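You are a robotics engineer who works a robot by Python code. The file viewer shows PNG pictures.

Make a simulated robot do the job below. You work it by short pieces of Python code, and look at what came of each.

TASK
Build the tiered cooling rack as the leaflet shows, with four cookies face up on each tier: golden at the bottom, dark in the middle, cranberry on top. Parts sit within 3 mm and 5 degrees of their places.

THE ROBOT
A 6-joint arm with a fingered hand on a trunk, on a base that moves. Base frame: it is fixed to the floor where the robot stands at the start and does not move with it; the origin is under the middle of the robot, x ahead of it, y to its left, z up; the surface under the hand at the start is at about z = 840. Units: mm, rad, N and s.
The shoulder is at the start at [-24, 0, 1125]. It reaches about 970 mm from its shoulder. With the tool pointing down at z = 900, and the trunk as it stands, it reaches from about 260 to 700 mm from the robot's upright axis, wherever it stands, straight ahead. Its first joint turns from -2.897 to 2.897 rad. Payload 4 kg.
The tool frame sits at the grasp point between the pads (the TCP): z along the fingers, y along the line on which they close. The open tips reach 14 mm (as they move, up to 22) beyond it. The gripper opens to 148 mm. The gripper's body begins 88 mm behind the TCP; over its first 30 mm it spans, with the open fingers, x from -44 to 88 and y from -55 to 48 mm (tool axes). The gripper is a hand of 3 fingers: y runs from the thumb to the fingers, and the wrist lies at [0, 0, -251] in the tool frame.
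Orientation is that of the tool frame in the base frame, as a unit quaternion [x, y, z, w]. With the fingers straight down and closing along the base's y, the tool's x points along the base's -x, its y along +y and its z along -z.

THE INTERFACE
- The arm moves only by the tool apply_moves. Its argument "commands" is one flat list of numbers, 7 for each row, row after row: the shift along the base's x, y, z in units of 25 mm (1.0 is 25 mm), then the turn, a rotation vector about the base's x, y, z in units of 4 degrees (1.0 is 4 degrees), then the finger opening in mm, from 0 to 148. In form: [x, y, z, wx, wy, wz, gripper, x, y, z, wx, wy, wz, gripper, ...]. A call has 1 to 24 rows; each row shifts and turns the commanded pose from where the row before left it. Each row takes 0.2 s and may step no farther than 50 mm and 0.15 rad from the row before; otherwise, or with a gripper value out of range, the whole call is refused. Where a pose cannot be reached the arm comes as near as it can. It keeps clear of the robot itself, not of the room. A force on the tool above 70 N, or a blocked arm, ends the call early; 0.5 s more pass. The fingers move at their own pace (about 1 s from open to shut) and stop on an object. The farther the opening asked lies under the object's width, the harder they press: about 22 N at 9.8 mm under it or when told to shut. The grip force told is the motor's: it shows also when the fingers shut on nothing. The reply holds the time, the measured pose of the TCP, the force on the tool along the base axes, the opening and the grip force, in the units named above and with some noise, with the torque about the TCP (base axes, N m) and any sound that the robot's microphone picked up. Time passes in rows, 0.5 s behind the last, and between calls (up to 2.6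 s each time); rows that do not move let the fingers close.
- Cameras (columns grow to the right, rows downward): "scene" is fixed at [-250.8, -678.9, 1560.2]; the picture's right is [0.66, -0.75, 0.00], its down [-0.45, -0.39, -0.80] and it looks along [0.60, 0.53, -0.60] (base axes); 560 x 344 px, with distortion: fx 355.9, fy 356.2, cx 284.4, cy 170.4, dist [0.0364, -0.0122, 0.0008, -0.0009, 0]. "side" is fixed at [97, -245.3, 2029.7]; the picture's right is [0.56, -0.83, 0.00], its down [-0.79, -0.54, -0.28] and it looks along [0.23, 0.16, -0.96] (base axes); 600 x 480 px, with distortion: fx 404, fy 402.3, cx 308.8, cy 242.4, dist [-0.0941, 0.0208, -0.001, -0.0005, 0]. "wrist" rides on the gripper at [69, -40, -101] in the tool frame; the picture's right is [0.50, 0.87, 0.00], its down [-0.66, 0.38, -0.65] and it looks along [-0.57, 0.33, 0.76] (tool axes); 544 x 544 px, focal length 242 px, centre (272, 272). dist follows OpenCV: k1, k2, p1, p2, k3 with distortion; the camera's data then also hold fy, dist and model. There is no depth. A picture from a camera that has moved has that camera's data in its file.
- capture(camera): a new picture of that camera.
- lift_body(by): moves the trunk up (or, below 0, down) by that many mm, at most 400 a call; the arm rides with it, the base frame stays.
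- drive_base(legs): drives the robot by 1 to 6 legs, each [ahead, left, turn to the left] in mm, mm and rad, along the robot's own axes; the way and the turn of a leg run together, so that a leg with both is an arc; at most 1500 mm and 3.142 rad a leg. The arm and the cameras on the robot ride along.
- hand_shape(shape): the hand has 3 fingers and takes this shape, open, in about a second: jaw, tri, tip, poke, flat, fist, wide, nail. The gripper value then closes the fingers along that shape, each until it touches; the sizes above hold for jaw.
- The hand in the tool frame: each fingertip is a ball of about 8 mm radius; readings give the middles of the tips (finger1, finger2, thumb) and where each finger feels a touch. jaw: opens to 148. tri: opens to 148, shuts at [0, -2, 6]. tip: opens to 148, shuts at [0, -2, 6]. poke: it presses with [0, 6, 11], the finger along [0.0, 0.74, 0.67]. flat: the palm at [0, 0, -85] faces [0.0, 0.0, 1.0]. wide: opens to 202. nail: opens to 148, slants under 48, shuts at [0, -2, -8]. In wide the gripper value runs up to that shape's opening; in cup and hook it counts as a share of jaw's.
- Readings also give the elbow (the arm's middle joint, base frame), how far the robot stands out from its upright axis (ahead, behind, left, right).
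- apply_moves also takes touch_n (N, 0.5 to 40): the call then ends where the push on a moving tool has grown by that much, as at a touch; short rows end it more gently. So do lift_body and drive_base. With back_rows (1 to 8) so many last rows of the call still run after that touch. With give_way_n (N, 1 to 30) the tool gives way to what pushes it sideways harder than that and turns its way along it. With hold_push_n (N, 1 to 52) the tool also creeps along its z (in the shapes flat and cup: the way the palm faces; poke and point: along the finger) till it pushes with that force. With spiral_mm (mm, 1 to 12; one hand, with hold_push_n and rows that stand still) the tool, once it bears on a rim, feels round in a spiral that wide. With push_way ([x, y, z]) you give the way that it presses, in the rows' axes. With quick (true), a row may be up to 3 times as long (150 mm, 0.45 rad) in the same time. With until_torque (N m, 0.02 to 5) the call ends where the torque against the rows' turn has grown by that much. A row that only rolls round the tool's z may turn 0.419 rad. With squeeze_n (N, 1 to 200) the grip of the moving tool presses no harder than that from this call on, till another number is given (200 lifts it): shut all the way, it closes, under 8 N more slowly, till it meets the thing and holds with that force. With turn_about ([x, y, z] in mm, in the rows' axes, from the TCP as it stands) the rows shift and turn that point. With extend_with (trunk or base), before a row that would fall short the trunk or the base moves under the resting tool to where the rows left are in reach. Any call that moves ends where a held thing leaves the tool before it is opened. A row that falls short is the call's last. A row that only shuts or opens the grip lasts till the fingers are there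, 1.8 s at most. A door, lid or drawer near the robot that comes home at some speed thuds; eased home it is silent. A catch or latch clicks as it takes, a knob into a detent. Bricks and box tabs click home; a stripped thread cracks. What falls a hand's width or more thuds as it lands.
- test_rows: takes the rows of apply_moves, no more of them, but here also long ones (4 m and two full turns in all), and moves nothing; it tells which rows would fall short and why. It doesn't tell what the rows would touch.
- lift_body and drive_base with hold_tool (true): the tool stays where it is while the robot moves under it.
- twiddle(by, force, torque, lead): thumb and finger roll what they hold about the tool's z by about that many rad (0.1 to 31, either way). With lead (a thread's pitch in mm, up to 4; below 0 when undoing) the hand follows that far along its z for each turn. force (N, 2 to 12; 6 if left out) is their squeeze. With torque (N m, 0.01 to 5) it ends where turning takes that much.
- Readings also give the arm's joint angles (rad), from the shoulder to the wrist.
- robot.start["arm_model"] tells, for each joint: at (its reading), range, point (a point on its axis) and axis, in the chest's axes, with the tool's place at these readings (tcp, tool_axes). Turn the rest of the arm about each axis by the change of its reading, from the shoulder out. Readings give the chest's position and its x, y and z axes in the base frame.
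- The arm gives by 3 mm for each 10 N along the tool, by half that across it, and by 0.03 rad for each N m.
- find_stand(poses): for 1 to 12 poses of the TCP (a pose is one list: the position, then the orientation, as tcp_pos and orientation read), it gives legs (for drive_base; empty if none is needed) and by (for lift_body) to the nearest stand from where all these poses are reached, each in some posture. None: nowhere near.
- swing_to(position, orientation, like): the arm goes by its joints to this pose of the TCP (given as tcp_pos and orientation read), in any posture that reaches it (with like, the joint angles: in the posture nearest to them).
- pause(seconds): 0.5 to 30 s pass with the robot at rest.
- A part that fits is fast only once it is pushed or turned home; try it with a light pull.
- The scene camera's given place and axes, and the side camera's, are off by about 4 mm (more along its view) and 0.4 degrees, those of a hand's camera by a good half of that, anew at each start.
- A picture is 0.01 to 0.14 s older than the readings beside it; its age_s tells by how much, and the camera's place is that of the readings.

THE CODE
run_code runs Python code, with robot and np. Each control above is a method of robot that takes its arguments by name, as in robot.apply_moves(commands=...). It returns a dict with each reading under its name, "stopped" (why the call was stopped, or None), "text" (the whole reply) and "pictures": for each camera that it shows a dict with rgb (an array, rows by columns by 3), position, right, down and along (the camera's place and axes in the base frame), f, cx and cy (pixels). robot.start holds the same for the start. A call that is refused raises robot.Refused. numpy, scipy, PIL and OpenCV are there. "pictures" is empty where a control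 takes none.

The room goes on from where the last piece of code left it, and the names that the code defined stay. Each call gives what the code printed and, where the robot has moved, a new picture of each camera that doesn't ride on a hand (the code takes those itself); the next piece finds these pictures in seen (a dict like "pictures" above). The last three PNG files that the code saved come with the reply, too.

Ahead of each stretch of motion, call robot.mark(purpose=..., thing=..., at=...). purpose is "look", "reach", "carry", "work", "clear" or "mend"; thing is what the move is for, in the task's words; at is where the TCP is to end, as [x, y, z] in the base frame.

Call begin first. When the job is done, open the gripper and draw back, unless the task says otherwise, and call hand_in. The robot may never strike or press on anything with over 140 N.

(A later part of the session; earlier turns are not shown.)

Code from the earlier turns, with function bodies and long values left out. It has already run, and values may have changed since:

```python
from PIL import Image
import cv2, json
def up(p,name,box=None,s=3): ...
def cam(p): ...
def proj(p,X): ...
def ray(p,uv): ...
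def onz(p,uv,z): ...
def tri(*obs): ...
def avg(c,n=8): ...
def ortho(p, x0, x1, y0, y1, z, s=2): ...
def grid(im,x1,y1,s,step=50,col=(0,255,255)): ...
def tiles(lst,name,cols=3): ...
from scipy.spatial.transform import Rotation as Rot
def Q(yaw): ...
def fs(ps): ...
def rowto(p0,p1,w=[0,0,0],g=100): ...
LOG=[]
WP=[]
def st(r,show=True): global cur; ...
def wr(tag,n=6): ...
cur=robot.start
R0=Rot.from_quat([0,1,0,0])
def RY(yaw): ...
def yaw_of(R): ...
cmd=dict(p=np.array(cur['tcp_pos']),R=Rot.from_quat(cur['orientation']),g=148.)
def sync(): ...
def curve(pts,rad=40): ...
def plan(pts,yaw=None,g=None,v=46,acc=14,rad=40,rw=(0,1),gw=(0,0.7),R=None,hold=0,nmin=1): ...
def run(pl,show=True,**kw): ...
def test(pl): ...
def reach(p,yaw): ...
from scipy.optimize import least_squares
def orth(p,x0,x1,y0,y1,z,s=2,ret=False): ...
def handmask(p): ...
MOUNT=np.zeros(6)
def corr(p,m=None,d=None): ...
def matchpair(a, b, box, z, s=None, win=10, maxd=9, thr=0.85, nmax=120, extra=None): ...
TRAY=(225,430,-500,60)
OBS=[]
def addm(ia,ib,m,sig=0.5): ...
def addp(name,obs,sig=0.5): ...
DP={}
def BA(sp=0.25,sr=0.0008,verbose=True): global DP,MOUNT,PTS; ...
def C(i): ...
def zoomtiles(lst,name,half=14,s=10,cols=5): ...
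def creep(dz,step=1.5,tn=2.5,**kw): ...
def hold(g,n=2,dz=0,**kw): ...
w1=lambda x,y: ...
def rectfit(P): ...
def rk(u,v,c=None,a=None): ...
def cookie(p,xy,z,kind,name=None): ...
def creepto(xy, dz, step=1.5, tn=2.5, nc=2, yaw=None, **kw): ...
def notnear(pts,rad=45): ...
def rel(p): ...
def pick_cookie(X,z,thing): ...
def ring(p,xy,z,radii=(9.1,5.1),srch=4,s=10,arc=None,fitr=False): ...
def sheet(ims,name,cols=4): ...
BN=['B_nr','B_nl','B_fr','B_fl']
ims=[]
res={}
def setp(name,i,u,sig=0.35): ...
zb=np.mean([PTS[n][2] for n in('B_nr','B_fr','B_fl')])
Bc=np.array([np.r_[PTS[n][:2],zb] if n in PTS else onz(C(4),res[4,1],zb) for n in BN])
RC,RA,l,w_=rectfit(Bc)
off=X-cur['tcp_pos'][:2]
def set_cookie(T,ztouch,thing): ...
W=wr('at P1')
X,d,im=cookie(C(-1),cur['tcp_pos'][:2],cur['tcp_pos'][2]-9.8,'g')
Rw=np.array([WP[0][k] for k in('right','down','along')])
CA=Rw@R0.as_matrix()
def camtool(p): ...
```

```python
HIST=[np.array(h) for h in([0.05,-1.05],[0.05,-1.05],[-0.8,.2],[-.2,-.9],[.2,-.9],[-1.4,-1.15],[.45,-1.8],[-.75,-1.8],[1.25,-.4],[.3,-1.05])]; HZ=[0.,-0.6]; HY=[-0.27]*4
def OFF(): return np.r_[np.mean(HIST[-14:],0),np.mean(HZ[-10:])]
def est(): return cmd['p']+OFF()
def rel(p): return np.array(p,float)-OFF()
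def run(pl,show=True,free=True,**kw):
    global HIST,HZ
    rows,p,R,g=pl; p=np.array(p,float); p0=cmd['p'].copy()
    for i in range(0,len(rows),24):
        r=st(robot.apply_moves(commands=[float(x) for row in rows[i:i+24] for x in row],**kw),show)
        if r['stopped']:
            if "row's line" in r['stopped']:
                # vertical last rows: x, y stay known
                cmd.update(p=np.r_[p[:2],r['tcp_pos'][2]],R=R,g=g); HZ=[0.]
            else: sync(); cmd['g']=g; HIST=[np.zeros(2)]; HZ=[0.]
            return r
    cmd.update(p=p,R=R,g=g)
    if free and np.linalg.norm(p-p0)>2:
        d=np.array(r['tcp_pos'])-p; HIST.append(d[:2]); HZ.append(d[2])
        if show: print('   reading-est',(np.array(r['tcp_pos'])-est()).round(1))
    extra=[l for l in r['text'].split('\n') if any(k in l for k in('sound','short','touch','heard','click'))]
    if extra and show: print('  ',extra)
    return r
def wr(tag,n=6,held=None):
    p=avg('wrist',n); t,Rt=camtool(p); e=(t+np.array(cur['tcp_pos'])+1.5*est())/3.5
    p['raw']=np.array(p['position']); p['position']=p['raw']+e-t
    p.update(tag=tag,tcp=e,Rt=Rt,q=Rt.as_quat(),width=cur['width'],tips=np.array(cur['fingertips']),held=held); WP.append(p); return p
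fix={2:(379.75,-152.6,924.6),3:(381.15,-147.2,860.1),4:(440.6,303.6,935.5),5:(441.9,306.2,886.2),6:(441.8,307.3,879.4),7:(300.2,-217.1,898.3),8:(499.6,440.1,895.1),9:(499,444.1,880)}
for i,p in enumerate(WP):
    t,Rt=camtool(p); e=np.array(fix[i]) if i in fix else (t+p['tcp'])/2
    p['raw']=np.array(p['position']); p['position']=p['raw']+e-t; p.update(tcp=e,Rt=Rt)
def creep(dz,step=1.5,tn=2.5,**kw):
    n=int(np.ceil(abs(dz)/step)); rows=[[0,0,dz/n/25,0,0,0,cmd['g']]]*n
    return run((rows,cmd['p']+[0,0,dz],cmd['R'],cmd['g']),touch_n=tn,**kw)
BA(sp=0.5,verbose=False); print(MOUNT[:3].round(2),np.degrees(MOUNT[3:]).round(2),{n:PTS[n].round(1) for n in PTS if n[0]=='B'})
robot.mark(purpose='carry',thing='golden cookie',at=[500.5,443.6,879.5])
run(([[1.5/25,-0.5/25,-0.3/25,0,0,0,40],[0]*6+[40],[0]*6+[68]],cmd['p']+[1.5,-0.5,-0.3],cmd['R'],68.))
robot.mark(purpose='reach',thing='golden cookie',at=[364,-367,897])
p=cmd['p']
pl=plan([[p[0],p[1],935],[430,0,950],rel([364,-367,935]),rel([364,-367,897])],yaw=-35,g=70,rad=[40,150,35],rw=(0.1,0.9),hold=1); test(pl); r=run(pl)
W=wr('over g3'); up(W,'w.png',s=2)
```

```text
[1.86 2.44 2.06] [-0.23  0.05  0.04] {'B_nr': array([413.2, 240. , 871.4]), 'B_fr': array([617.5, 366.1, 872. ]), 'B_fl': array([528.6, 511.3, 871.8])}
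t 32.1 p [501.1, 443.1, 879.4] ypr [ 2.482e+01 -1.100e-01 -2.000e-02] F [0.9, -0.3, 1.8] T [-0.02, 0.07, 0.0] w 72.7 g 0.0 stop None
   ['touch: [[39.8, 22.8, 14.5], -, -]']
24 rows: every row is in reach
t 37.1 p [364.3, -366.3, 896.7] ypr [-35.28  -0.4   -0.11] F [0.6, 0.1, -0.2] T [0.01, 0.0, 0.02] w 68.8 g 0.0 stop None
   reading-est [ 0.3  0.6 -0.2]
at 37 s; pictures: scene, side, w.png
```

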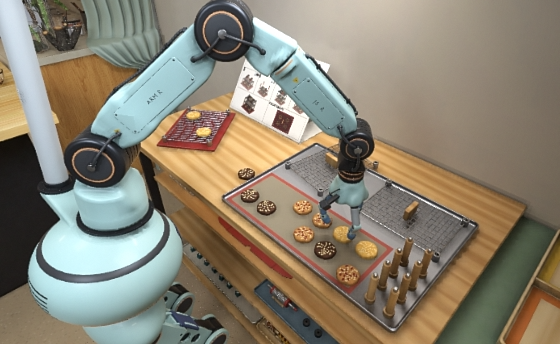

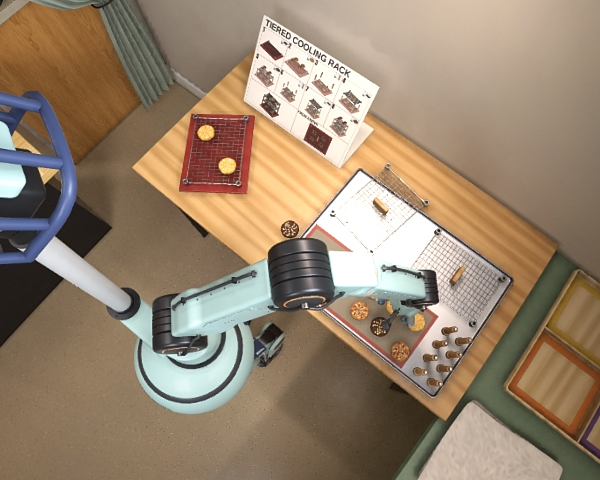

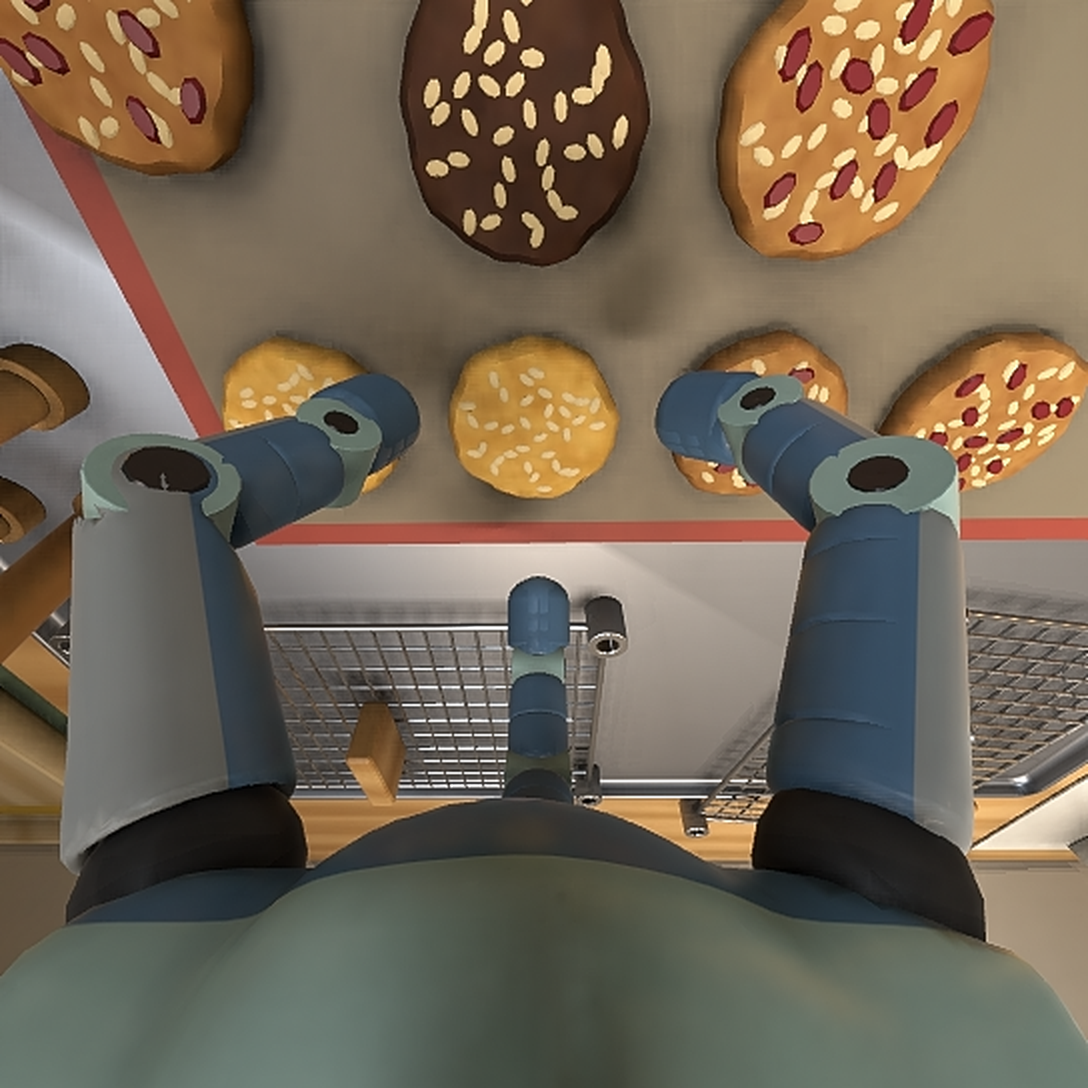

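```python
gone=[(381,-147),(300,-214)]
for j in(7,2,0):
    m=matchpair(WP[j],WP[-1],TRAY,855.5,s=3 if j else 1.5,win=5 if j else 10,maxd=5,extra=notnear(gone)); addm(j,len(WP)-1,m); print(len(m),end=' ')
setp('A_fr',-1,(348,415.8),0.5)
BA(sp=0.5,verbose=False); print(MOUNT[:3].round(2),np.degrees(MOUNT[3:]).round(2))
def upd_rack():
    global Bc,RC,RA
    zb=np.mean([PTS[n][2] for n in BN if n in PTS])
    Bc=np.array([np.r_[PTS[n][:2],zb] if n in PTS else onz(C(4),res[4,1],zb) for n in BN]); RC,RA,l,w_=rectfit(Bc); print('rack',RC.round(1),round(RA,2),round(l,1),round(w_,1))
upd_rack()
X,d,im=cookie(C(-1),est()[:2],850,'g','a.png'); print(X,d)
def gripped(r,lo=45,hi=60): return lo<r['width']<hi and r.get('touch') is not None and all(t is not None for t in r['touch'])
assert np.linalg.norm(X-est()[:2])<5 and 54<d<61
r=pick_cookie(X,860.6,'golden cookie'); assert gripped(r)
T=rk(60,-42); robot.mark(purpose='carry',thing='golden cookie',at=[T[0],T[1],880]); p=cmd['p']
pl=plan([[p[0],p[1],925],[470,0,950],rel([T[0],T[1],935]),rel([T[0],T[1],897])],yaw=-10,rad=[45,150,35],rw=(0.15,0.9),hold=1); test(pl); r=run(pl)
W=wr('over P2',held=62); up(W,'w.png',s=2)
```

```text
29 11 13 [2.16 2.36 1.95] [-0.21  0.03  0.03]
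rack [470.5 375.7 871.7] 31.6 240.3 170.5
[ 364.13188591 -367.97268941] 58.01524754555159
t 38.3 p [364.9, -365.4, 861.8] ypr [-35.28  -0.4   -0.11] F [0.4, 0.3, 0.4] T [-0.01, -0.02, 0.02] w 68.8 g 0.1 stop None
   reading-est [0.7 2.4 0.9]
t 39.2 p [364.7, -365.9, 861.8] ypr [-35.02  -0.54  -0.19] F [-0.7, 0.1, 0.0] T [0.0, -0.02, 0.02] w 51.2 g 5.5 stop None
   ['touch: [[22.8, 14.4, 6.9], [-25.2, 12.9, 7.2], [0.9, -26.8, 8.7]]']
23 rows: every row is in reach
t 42.5 p [481.5, 74.4, 946.5] ypr [-20.28  -0.08  -0.45] F [0.5, -0.3, -0.4] T [0.02, 0.03, 0.05] w 38.1 g 5.8 stop stopped in row 15: the held thing left the tool; the commanded pose is now the measured one
at 43 s; pictures: scene, side, a.png, w.png
```

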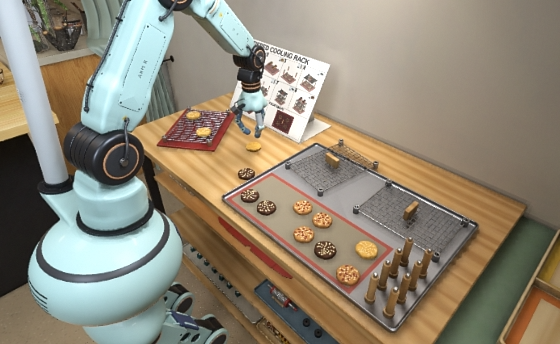

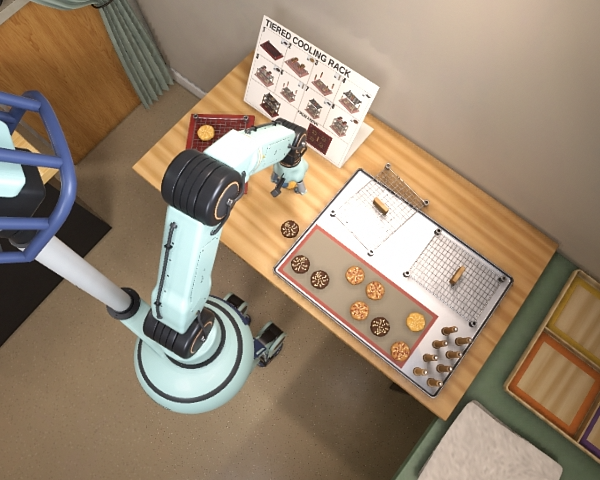

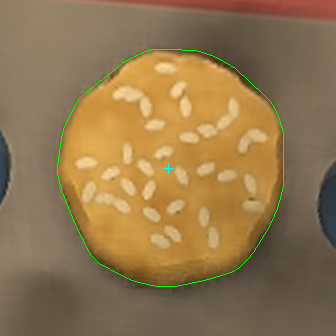

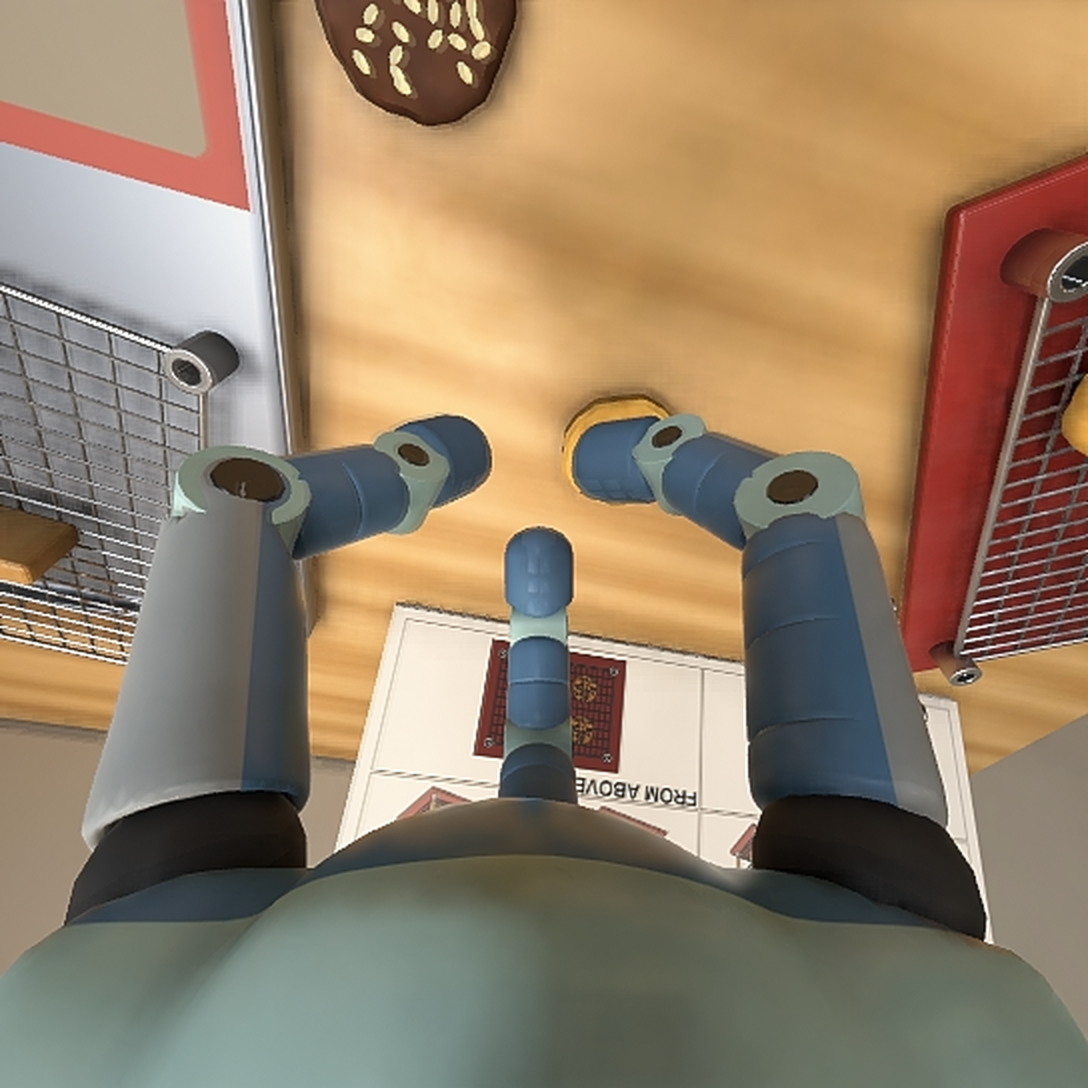

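```python
WP[-1]['held']=None; WP[-1]['tag']='after drop'
S=avg('scene',12); D=avg('side',12)
tiles([(S,(230,128,280,168),12),(D,(268,165,318,205),12)],'a.png',2)
Image.fromarray(grid(orth(C(-1),450,570,50,180,846,6),570,180,6,10)).save('b.png')
print(onz(S,(253.5,146.5),848),onz(S,(246,173.5),848))
print(LOG[-1]['text'])
print([ (l['tcp_pos'],l['fingertips'],l.get('touch')) for l in LOG[-3:-1]])
```

```text
[505.66325438 130.7572516  848.        ] [373.17275872  33.08519865 848.        ]
time_s: 42.5
tcp_pos: [481.5, 74.4, 946.5]
orientation: [0.176, 0.984, -0.004, 0.0]
contact_force: [0.5, -0.3, -0.4]
wrist_torque: [0.02, 0.03, 0.05]
width: 38.1
gripper_force: 5.8
shape: jaw
fingertips: [[18.5, 10.1, 3.5], [-19.3, 10.7, 4.1], [0.6, -23.7, 4.1]]
joint angles: [-0.133, 0.417, 0.0, 1.848, -0.04, 0.747, -1.094]
elbow: [221.7, 50.6, 1423.9]
joints allow a turn about the tool's z of: [4.014, -1.92]
trunk travel left (down, up): [-275.0, 42.0]
robot x, y, heading: [18.8, 28.0, -0.035]
stands out: [526.0, 278.0, 350.0, 260.0]
chest position: [-34.0, 32.2, 1130.1]
chest axes: [[0.9906, -0.0361, -0.1317], [0.0367, 0.9993, 0.0018], [0.1316, -0.0066, 0.9913]]
stops so far: 1
stopped in row 15: the held thing left the tool; the commanded pose is now the measured one
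[([364.9, -365.4, 861.8], [[36.9, 21.1, 5.3], [-37.2, 21.4, 5.9], [0.5, -42.2, 6.2]], None), ([364.7, -365.9, 861.8], [[28.2, 15.9, 5.9], [-29.2, 17.3, 5.9], [-0.2, -32.8, 5.8]], [[22.8, 14.4, 6.9], [-25.2, 12.9, 7.2], [0.9, -26.8, 8.7]])]
at 43 s; pictures: a.png, b.png
```

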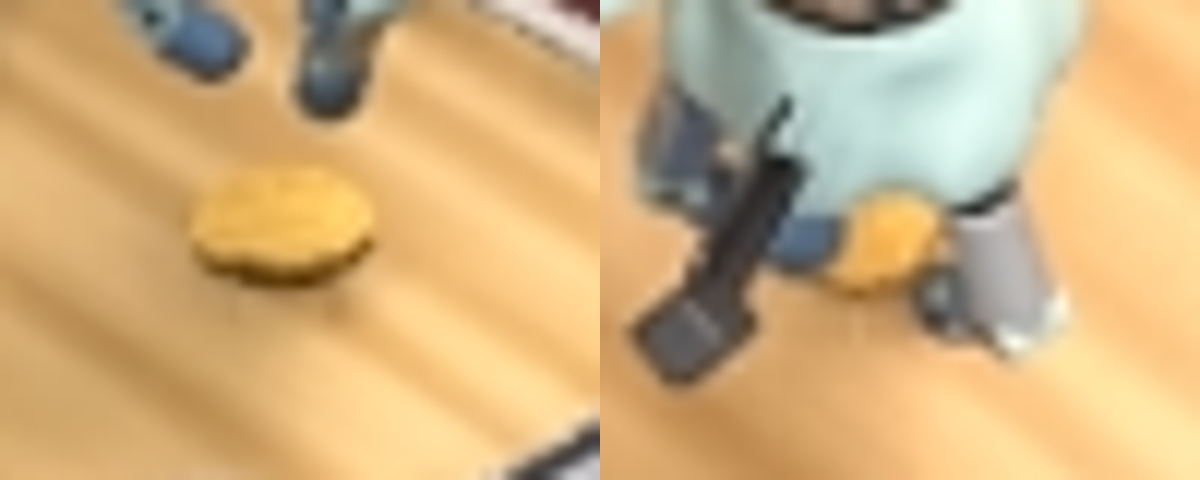

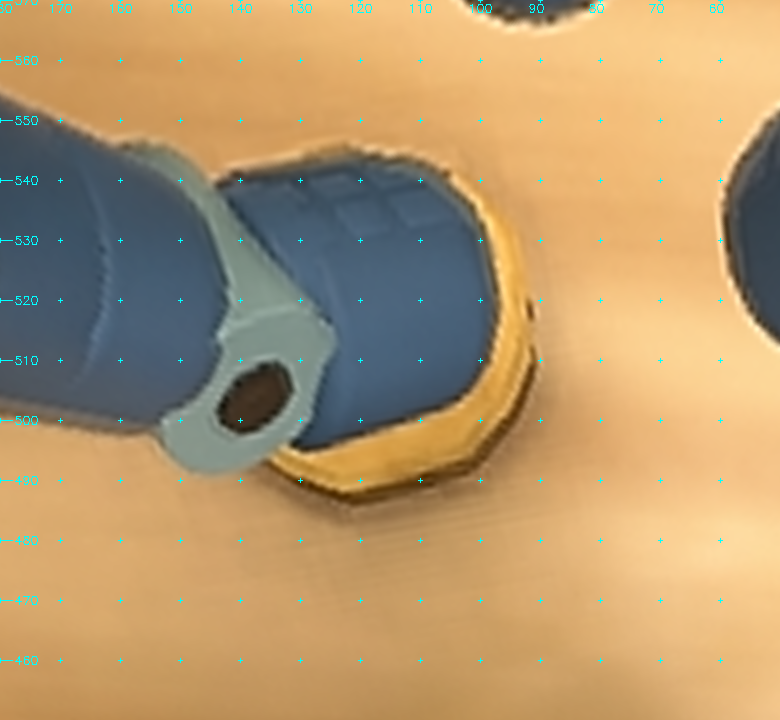

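```python
HY=[0.]
robot.mark(purpose='mend',thing='fallen golden cookie',at=[516,119,890])
pl=plan([rel([516,119,925]),rel([516,119,890])],yaw=-100,g=70,rad=30,gw=(0,0.4),hold=1); test(pl); r=run(pl)
W=wr('over fallen'); up(W,'w.png',s=2)
# arm model
AM=robot.start['arm_model']; IDX=[0,1,3,4,5,6]
def fk(q,r=None):
    r=r or cur; R=np.array(AM['tool_axes']).T; p=np.array(AM['tcp']); pts=[]
    if abs(np.linalg.det(R)-1)>0.1: print('det',np.linalg.det(R))
    for j in IDX[::-1]:
        a=np.array(AM['axis'][j]); a=a/np.linalg.norm(a); M=Rot.from_rotvec(a*(q[j]-AM['at'][j])).as_matrix(); o=np.array(AM['point'][j])
        p=o+M@(p-o); R=M@R
    Ch=np.array(r['chest axes']).T
    return np.array(r['chest position'])+Ch@p,Rot.from_matrix(Ch@R)
def ik(p,R,q0):
    def f(x):
        q=np.zeros(7); q[IDX]=x; a,b=fk(q); return np.r_[a-p,300*(b*R.inv()).as_rotvec()]
    s=least_squares(f,np.array(q0,float)[IDX]); q=np.zeros(7); q[IDX]=s.x; return q,np.abs(s.fun).max()
a,b=fk(cur['joint angles']); print(cur['joint angles'],a.round(1),est().round(1),np.degrees((b*Rot.from_quat(cur['orientation']).inv()).as_rotvec()).round(2))
```

```text
14 rows: every row is in reach
t 45.8 p [517.8, 120.5, 889.0] ypr [-9.998e+01  6.000e-02 -2.500e-01] F [-0.1, 0.2, 0.1] T [0.0, 0.0, -0.03] w 70.1 g 0.0 stop None
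   reading-est [ 0.9  0.8 -0.5]
[-0.202, 0.6, 0.0, 1.707, -0.038, 0.709, 0.368] [519.  120.  890.3] [516.9 119.8 889.5] [-0.04  0.   -0.09]
at 46 s; pictures: scene, side, w.png
```

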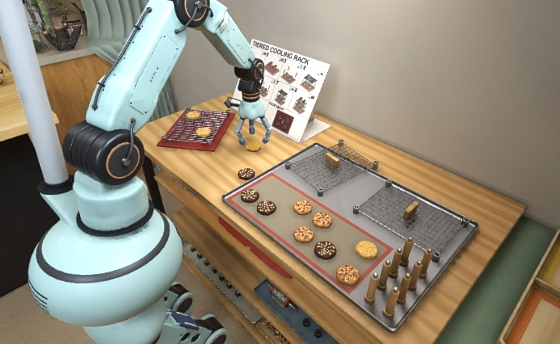

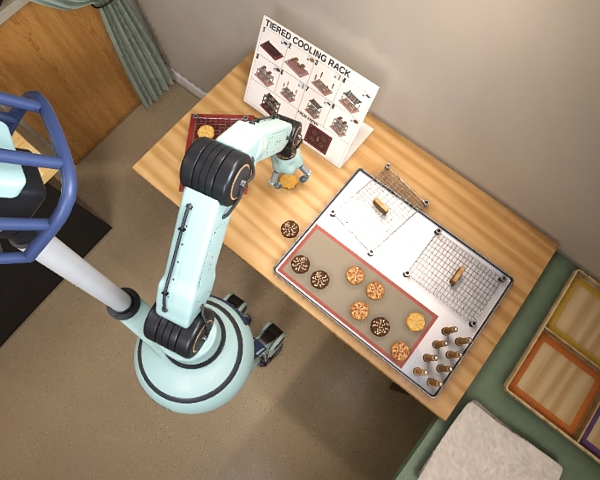

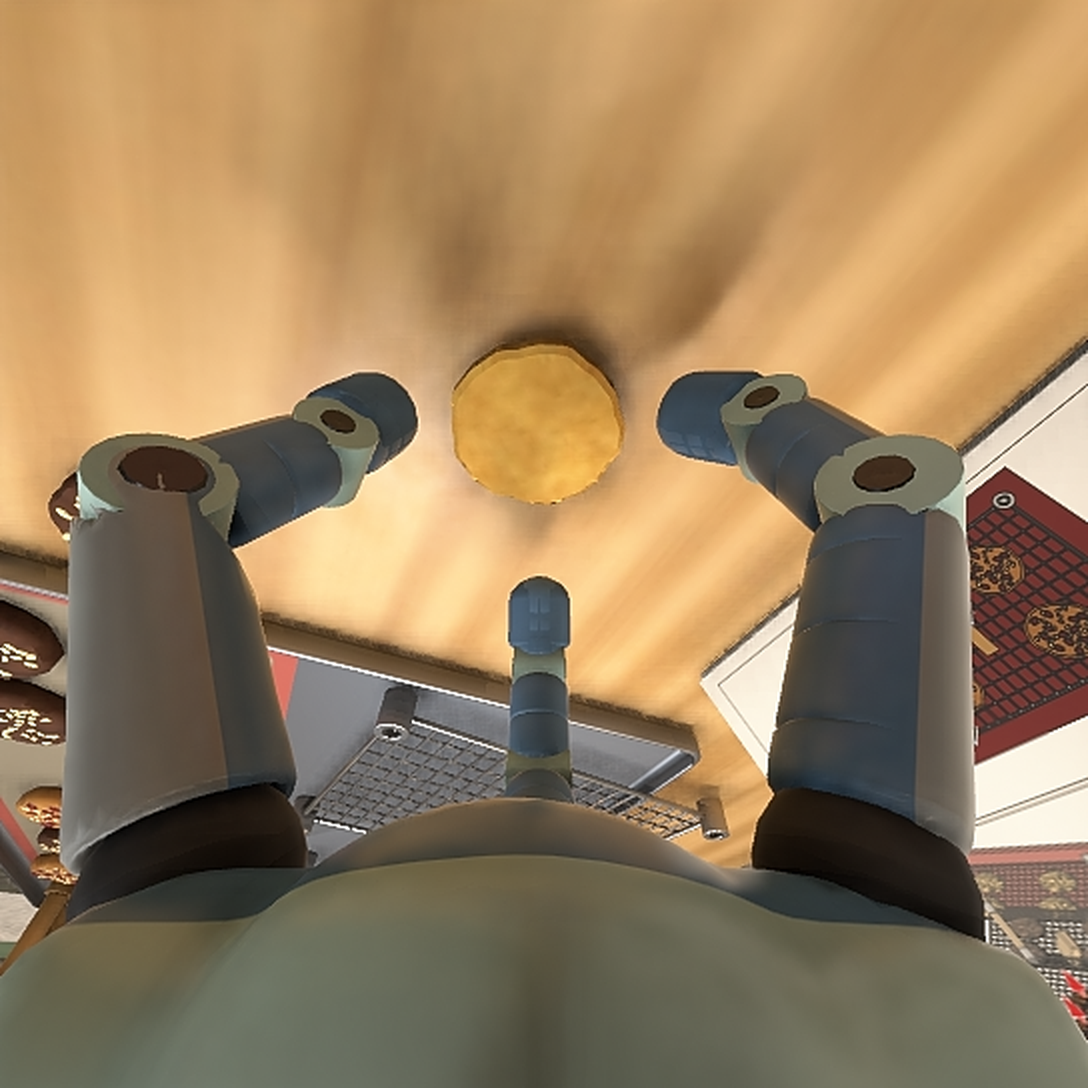

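```python
ims=[]
for i,n in((11,'A_nl'),(12,'A_nl'),(11,'B_fr'),(3,'A_nr'),(2,'A_nr'),(2,'A_nl'),(7,'A_nl'),(10,'A_fr')):
    X,u,rr,im=ring(C(i),PTS[n],PTS[n][2],radii=(9.05,5.0),srch=4); print(i,n,(X-PTS[n]).round(1),u.round(1)); ims.append(im); setp(n,i,u)
setp('A_fl',12,(356.8,417),0.5)
sheet(ims,'a.png')
BA(sp=0.5); upd_rack()
tiles([(WP[0],(158,225,198,265),12),(WP[1],(154,220,194,260),12),(WP[11],(0,245,50,295),9.6),(WP[2],(245,345,300,400),8.7)],'b.png',2)
Image.fromarray(grid(orth(C(12),475,555,80,160,850,8),555,160,8,10)).save('c.png')
```

```text
11 A_nl [-1.4 -4.   0. ] [ 93.2 186.2]
12 A_nl [-2.  -3.7  0. ] [195.8 366.2]
11 B_fr [-1.2 -1.5  0. ] [482.6 338.3]
3 A_nr [ 0.6 -0.2  0. ] [177.1 352.5]
2 A_nr [-0.1  0.1  0. ] [202.9 291.1]
2 A_nl [0.9 0.4 0. ] [373.3 309.7]
7 A_nl [2.  2.4 0. ] [215.4 391.9]
10 A_fr [1.  0.3 0. ] [348.3 416.1]
mount [2.21 2.46 1.85] [-0.226  0.065  0.046] sd [0.44 1.34 1.53 0.07 0.06 0.05] med px 0.03 498
A_nr [ 460.1 -222.2  865.3] [0.2 0.1 0.1 0.1]
A_nl [500.6 -57.8 866. ] [0.2 0.3 0.4 0.3 0.2 0.2]
A_fr [ 693.1 -280.   867.4] [0.2 0.2 0.2 0.2]
A_fl [ 730.6 -115.2  869.3] [0.5 0.4 0.1 0.2]
B_nr [412.9 240.2 871.3] [0.1 0.2 0.1 0.1 0.1]
B_fr [617.  366.2 872.2] [0.2 0.4 0.2 0.3 0.1 0.1 0.1]
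matNR [405.1 205.7 843.1] [0.1 0.1 0.3]
L_BL [667.3 157.5 860.6] [0.2 0.1 0.2]
L_TL [692.1 155.5 906.8] [0.3 0.1]
L_c [677.9 119.2 883.5] [0. 0.]
B_fl [528.  511.1 872.2] [0.3 0.2]
rack [470.3 375.8 871.9] 31.62 240.0 170.3
at 46 s; pictures: a.png, b.png, c.png
```

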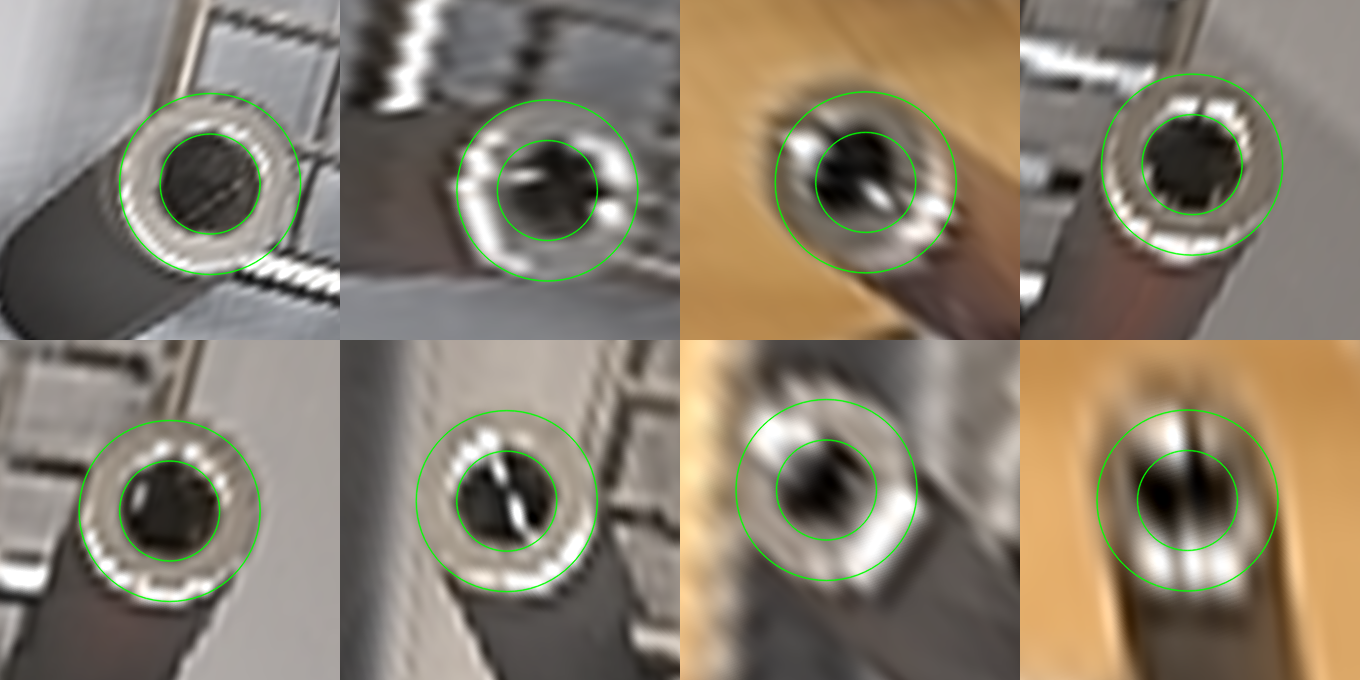

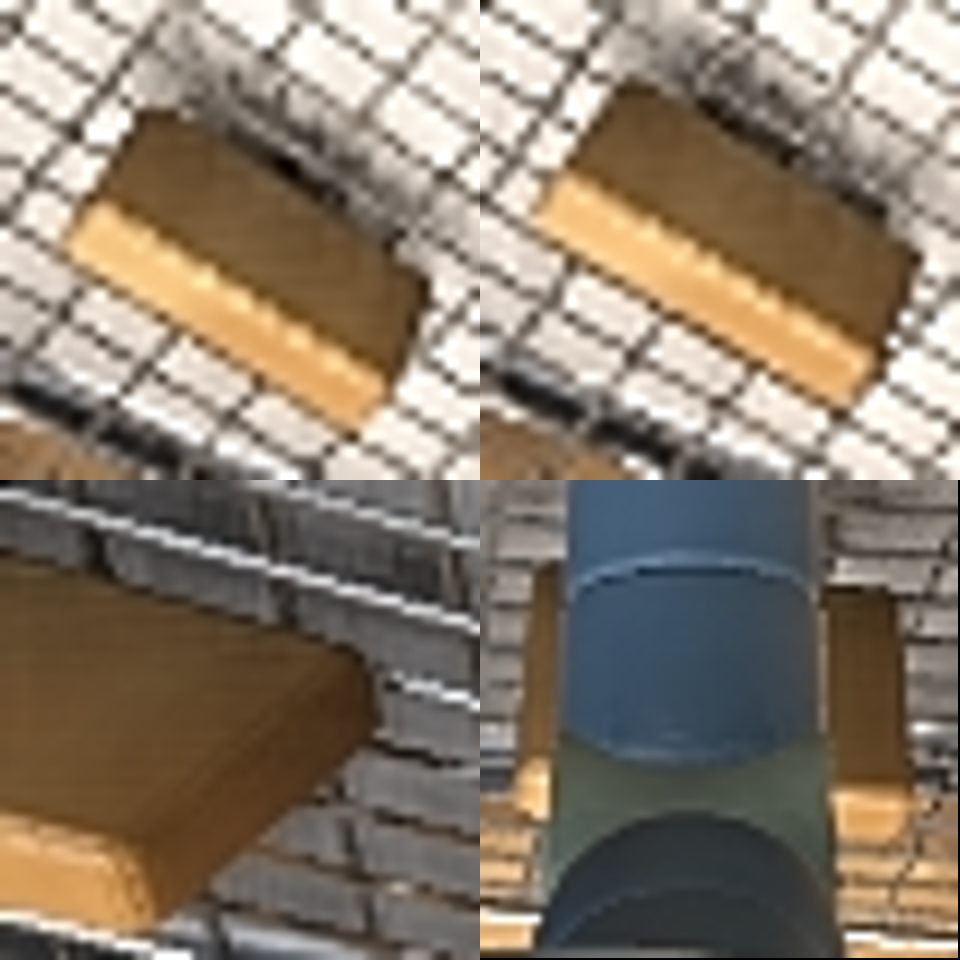

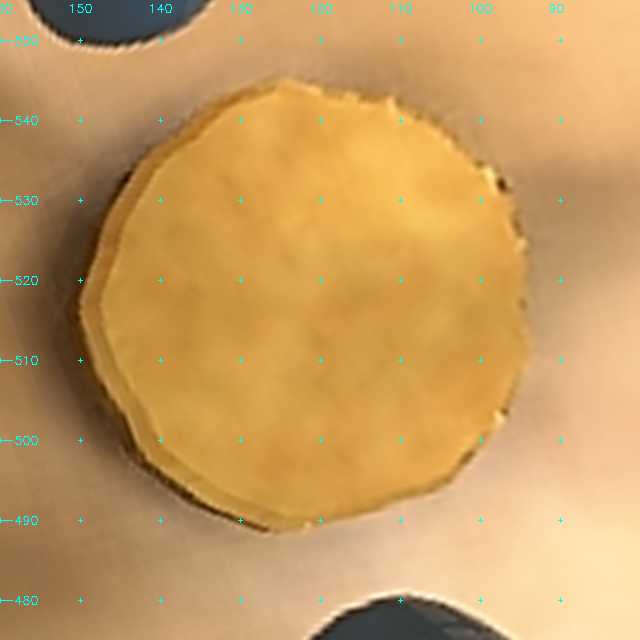

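```python
h1=tri((C(0),(190.5,256.9)),(C(11),(14.4,283.0)),(C(2),(245+(912-480)/8.7,345+(790-480)/8.7)));h2=tri((C(0),(187.6,261.4)),(C(11),(16.4,291.9)))
print(h1,h2)
AP=np.array([PTS[n] for n in('A_nr','A_nl','A_fr','A_fl')]); AC,AA,l,w_=rectfit(AP); print(AC,AA,l,w_)
ua=np.array([np.cos(np.radians(AA)),np.sin(np.radians(AA)),0]); va=np.array([-ua[1],ua[0],0]); ez=np.array([0,0,1.])
zt=(h1[0][2]+h2[0][2])/2
for u in((165.5,241.5),(190.5,256.9),(187.6,261.4),(163.2,245.4)):
    X=onz(C(0),u,zt); print(((X-AC)@ua).round(1),((X-AC)@va).round(1),X[2].round(1))
def tilted(e,yaw=None):
    yaw=AA-150 if yaw is None else yaw
    return Rot.from_rotvec(-va*np.radians(90-e))*RY(yaw)
Rt=tilted(20); print(Rt.apply([0,0,1]),Rt.apply([0.866,0.5,0]))
Pt=AC-ua*22; Pt[2]=900
for e in(90,75,60,50,40,30,20):
    q,err=ik(Pt,tilted(e),[0.3,0.5,0,1.9,0,0.7 if e>62 else -0.5,1.0]); print(e,q.round(2),round(err,2))
```

```text
(array([ 597.19842026, -141.45273196,  889.34263645]), [0.5, 0.4, 0.6]) (array([ 608.74801204, -143.70519118,  890.80034924]), [0.9, 0.9])
[ 596.09978161 -168.78732602  867.00802777] -13.757094419855894 238.55536315322948 169.094100552329
-5.4 -27.8 890.1
-6.0 26.1 890.1
8.1 28.0 890.1
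5.9 -26.7 890.1
[ 0.91273531 -0.2234647  -0.34202014] [ 0.33219816 -0.08134505  0.93967195]
90 [0.3  0.76 0.   1.34 0.05 0.91 0.93] 0.0
75 [0.31 0.63 0.   1.64 0.14 0.48 0.84] 0.0
60 [ 0.32  0.57  0.    1.88  1.14  0.1  -0.17] 0.0
50 [ 0.32  0.57  0.    2.   -0.4  -0.28  1.37] 0.0
40 [ 0.33  0.61  0.    2.1  -0.22 -0.57  1.19] 0.0
30 [ 0.33  0.68  0.    2.16 -0.17 -0.87  1.13] 0.0
20 [ 0.33  0.78  0.    2.18 -0.15 -1.17  1.1 ] 0.0
at 46 s; pictures: none, as the robot has not moved
```

```python
def pick_cookie(X,ztouch,thing,purpose='reach',sq=5):
    robot.mark(purpose=purpose,thing=thing,at=[float(X[0]),float(X[1]),ztouch])
    q=rel([X[0],X[1],ztouch+4.5]); run(plan([q+[0,0,12],q],rad=8,acc=10),show=False)
    r=creep(-9,step=1.3,tn=2.5)
    assert r['stopped'], 'no touch'
    r=hold(40,2,squeeze_n=sq); print('   tips',r['fingertips']); return r
r=pick_cookie((517.3,121.5),855.6,'fallen golden cookie','mend')
up(avg('wrist',3),'w.png',s=1.5)
```

```text
t 48.3 p [518.4, 121.9, 854.7] ypr [-9.998e+01  6.000e-02 -2.500e-01] F [0.7, 0.2, 0.4] T [0.04, -0.01, -0.01] w 70.1 g 0.0 stop stopped in row 5: the force on the tool changed by as much as was asked; the commanded pose now lies on the row's line, as far along as the tool got
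t 49.2 p [518.4, 121.9, 854.5] ypr [-9.998e+01  6.000e-02 -2.500e-01] F [0.5, -0.5, 0.2] T [-0.03, 0.01, -0.03] w 53.4 g 4.7 stop None
   ['touch: [[22.6, 13.2, 5.7], [-24.6, 14.2, 5.7], [-0.1, -27.0, 6.1]]']
   tips [[29.3, 17.2, 5.3], [-29.6, 16.5, 4.5], [0.4, -32.8, 5.0]]
at 49 s; pictures: scene, side, w.png
```

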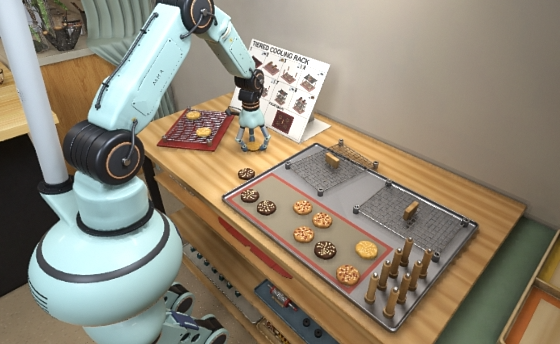

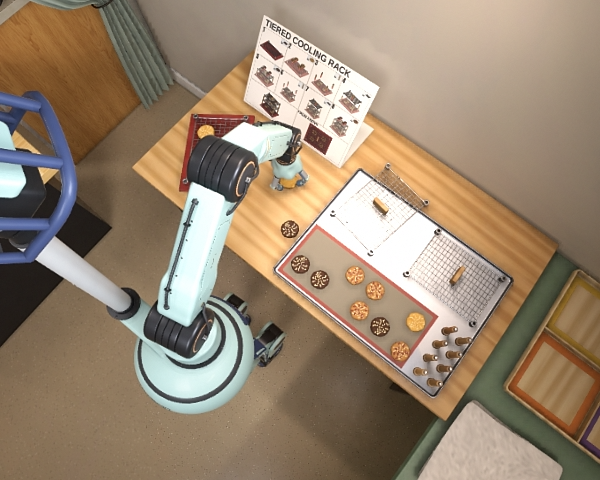

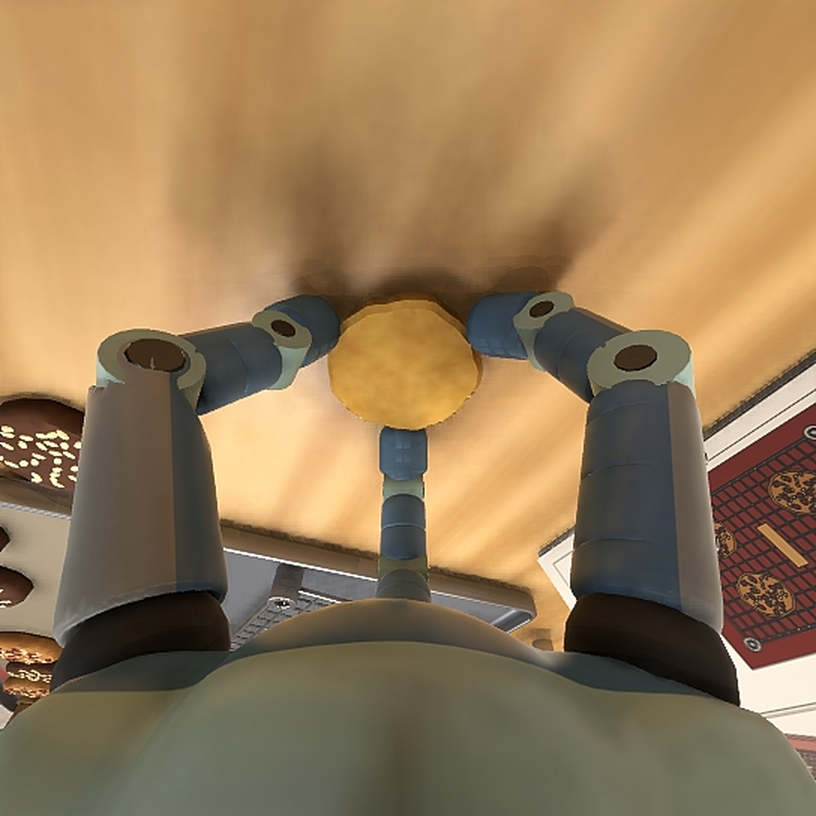

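```python
Wg=avg('wrist',3)
robot.mark(purpose='mend',thing='fallen golden cookie',at=[525,90,915])
p=cmd['p']; r=run(plan([[p[0],p[1],895],[525,90,915]],rad=25,hold=1)); print(r['fingertips'],r['joint angles'])
Wh=avg('wrist',3); tiles([(Wg,(190,170,350,320),4),(Wh,(190,170,350,320),4)],'a.png',2)
E=24; Rt=tilted(E); dT=Rt.apply([0,0,1]); nT=Rt.apply([0.866,0.5,0])
Pt=AC-ua*42; Pt[2]=915
qT,err=ik(Pt,Rt,[0.33,0.75,0,2.1,-0.15,-1.1,1.1]); print(qT.round(2),err)
q0=np.array(cur['joint angles'])
for t in np.linspace(0,1,9):
    a,b=fk(q0+(qT-q0)*t); pts=a+b.apply([[0,0,15],[0,0,-88],[0,0,-251],[69,-40,-101]]); print(a.round(),pts[:,2].round(),np.degrees(np.arccos(-b.apply([0,0,1])[2])).round())
```

```text
t 50.8 p [525.3, 91.3, 916.2] ypr [-9.998e+01  6.000e-02 -2.500e-01] F [-0.1, -0.5, -1.1] T [-0.03, 0.02, 0.01] w 53.5 g 5.2 stop None
   reading-est [-0.7 -0.1  0.6]
   ['touch: [[23.6, 14.5, 4.9], [-24.0, 14.9, 6.0], [0.1, -26.4, 6.3]]']
[[29.3, 16.2, 5.3], [-29.6, 16.5, 4.5], [0.4, -32.8, 5.0]] [-0.148, 0.56, 0.0, 1.686, -0.026, 0.77, 0.302]
[ 0.34  0.68  0.    2.25 -0.16 -1.07  1.11] 2.373101715136272e-13
[526.  92. 916.] [ 901. 1004. 1167. 1018.] 0.0
[549.  58. 892.] [ 877.  979. 1141.  990.] 8.0
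[567.  23. 875.] [ 861.  960. 1116.  969.] 16.0
[579. -11. 866.] [ 852.  946. 1094.  957.] 25.0
[586. -45. 863.] [ 850.  937. 1074.  951.] 33.0
[588. -77. 867.] [ 855.  933. 1056.  953.] 41.0
[ 583. -107.  877.] [ 867.  934. 1041.  961.] 49.0
[ 572. -135.  893.] [ 885.  940. 1028.  974.] 58.0
[ 555. -159.  915.] [ 909.  951. 1017.  992.] 66.0
at 51 s; pictures: scene, side, a.png
```

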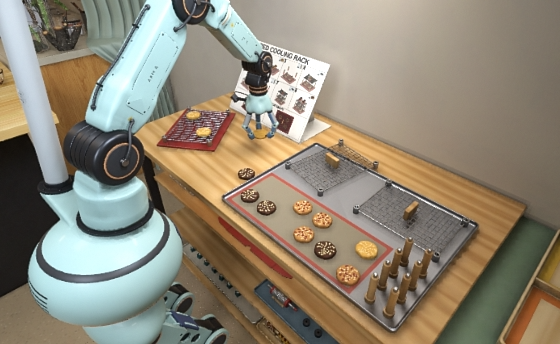

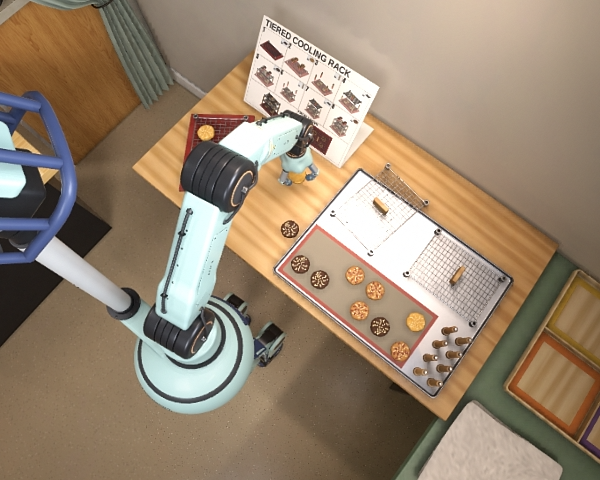

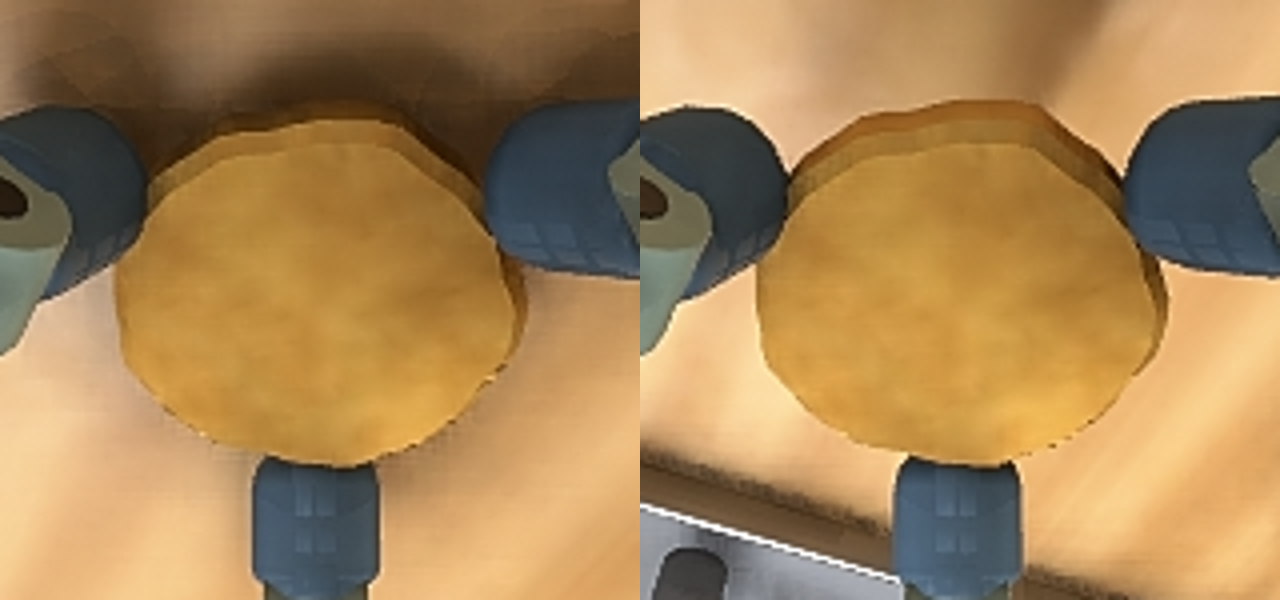

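```python
def wristpath(qa,qb,pts,n,rad=60):
    P,s=curve(pts,rad); k=np.arange(n); vv=np.minimum(np.minimum(k+0.7,n-k-0.3),2.5); u=np.r_[0,np.cumsum(vv)]/vv.sum(); out=[]; q=np.array(qa,float)
    for t in u:
        X=np.array([np.interp(t*s[-1],s,P[:,i]) for i in range(3)]); q[4:]=(qa+(qb-qa)*t)[4:]
        def f(x): qq=q.copy(); qq[[0,1,3]]=x; return fk(qq)[0]-X
        q[[0,1,3]]=least_squares(f,q[[0,1,3]]).x; out.append((X,fk(q)[1],q.copy()))
    return out
def rows_from(path,g):
    rows=[];p=cmd['p'];R=cmd['R']
    for i,(X,Rr,q) in enumerate(path[1:]):
        gg=g[i] if hasattr(g,'__len__') else g
        rows.append(list((X-p)/25)+list(np.degrees((Rr*R.inv()).as_rotvec())/4)+[float(gg)]); p,R=X,Rr
    return rows,p,R,float(gg)
qa,_=ik(cmd['p'],cmd['R'],cur['joint angles'])
Pm=np.array([530,-40,935.]); path=wristpath(qa,qT,[cmd['p'],Pm,rel(Pt)],17)
path[-1]=(rel(Pt),Rt,qT)
pl=rows_from(path,40); print(np.round([np.linalg.norm(r[3:6])*np.radians(4) for r in pl[0]],3))
print(np.round([q[2][4:] for q in path],2)[5:11])
print(robot.test_rows(commands=[float(x) for row in pl[0] for x in row])['text'])
```

```text
[0.031 0.076 0.112 0.111 0.11  0.109 0.108 0.106 0.104 0.103 0.101 0.1
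 0.1   0.101 0.102 0.07  0.029]
[[-0.06  0.27  0.52]
 [-0.07  0.15  0.57]
 [-0.08  0.03  0.62]
 [-0.09 -0.1   0.68]
 [-0.1  -0.22  0.73]
 [-0.11 -0.34  0.79]]
every row is in reach
fingertips at the last pose, as now bent (base frame): [[573.0, -162.0, 943.0], [546.0, -186.0, 898.0], [560.0, -130.0, 898.0]]
at 51 s; pictures: scene, side
```

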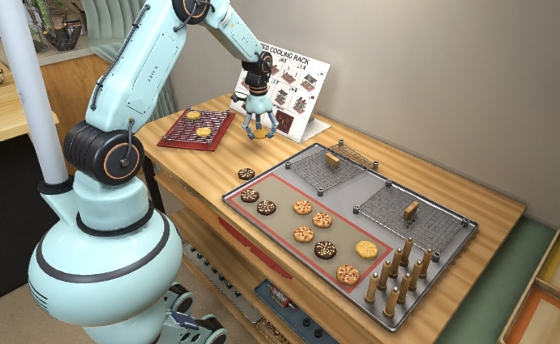

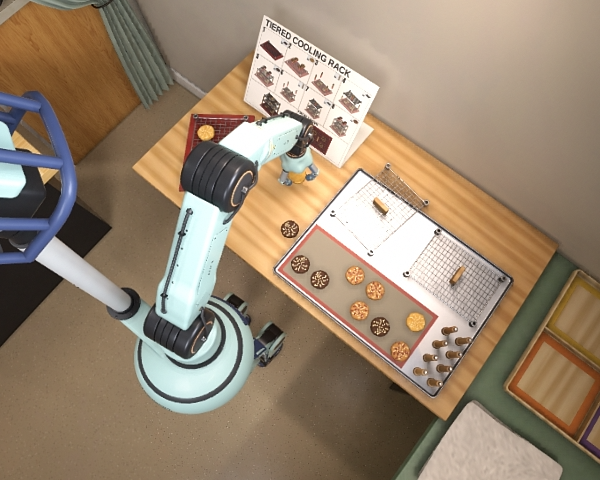

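```python
robot.mark(purpose='mend',thing='fallen golden cookie',at=Pt.tolist())
rows,p_,R_,g_=pl; r=run((rows+[[0]*6+[40]],p_,R_,g_)); print(r['joint angles'],r['fingertips'])
print(np.degrees((Rot.from_quat(r['orientation'])*Rt.inv()).as_rotvec()).round(2))
W=wr('tilted',held=62); up(W,'w.png',s=2); up(avg('scene',4),'a.png',(230,90,400,220),6)
```

```text
t 54.7 p [554.9, -156.8, 914.8] ypr [-138.69   52.13   48.51] F [-0.6, 0.0, -1.5] T [0.02, 0.02, 0.02] w 52.7 g 5.0 stop None
   reading-est [-0.3  1.6 -0.1]
   ['touch: [[23.3, 14.7, 5.9], [-24.0, 14.1, 6.3], [-0.2, -26.4, 6.1]]']
[0.339, 0.679, 0.0, 2.251, -0.157, -1.072, 1.105] [[29.5, 16.2, 5.0], [-30.3, 17.0, 5.7], [0.4, -32.8, 5.0]]
[-0.2   0.05  0.08]
at 55 s; pictures: scene, side, w.png, a.png
```

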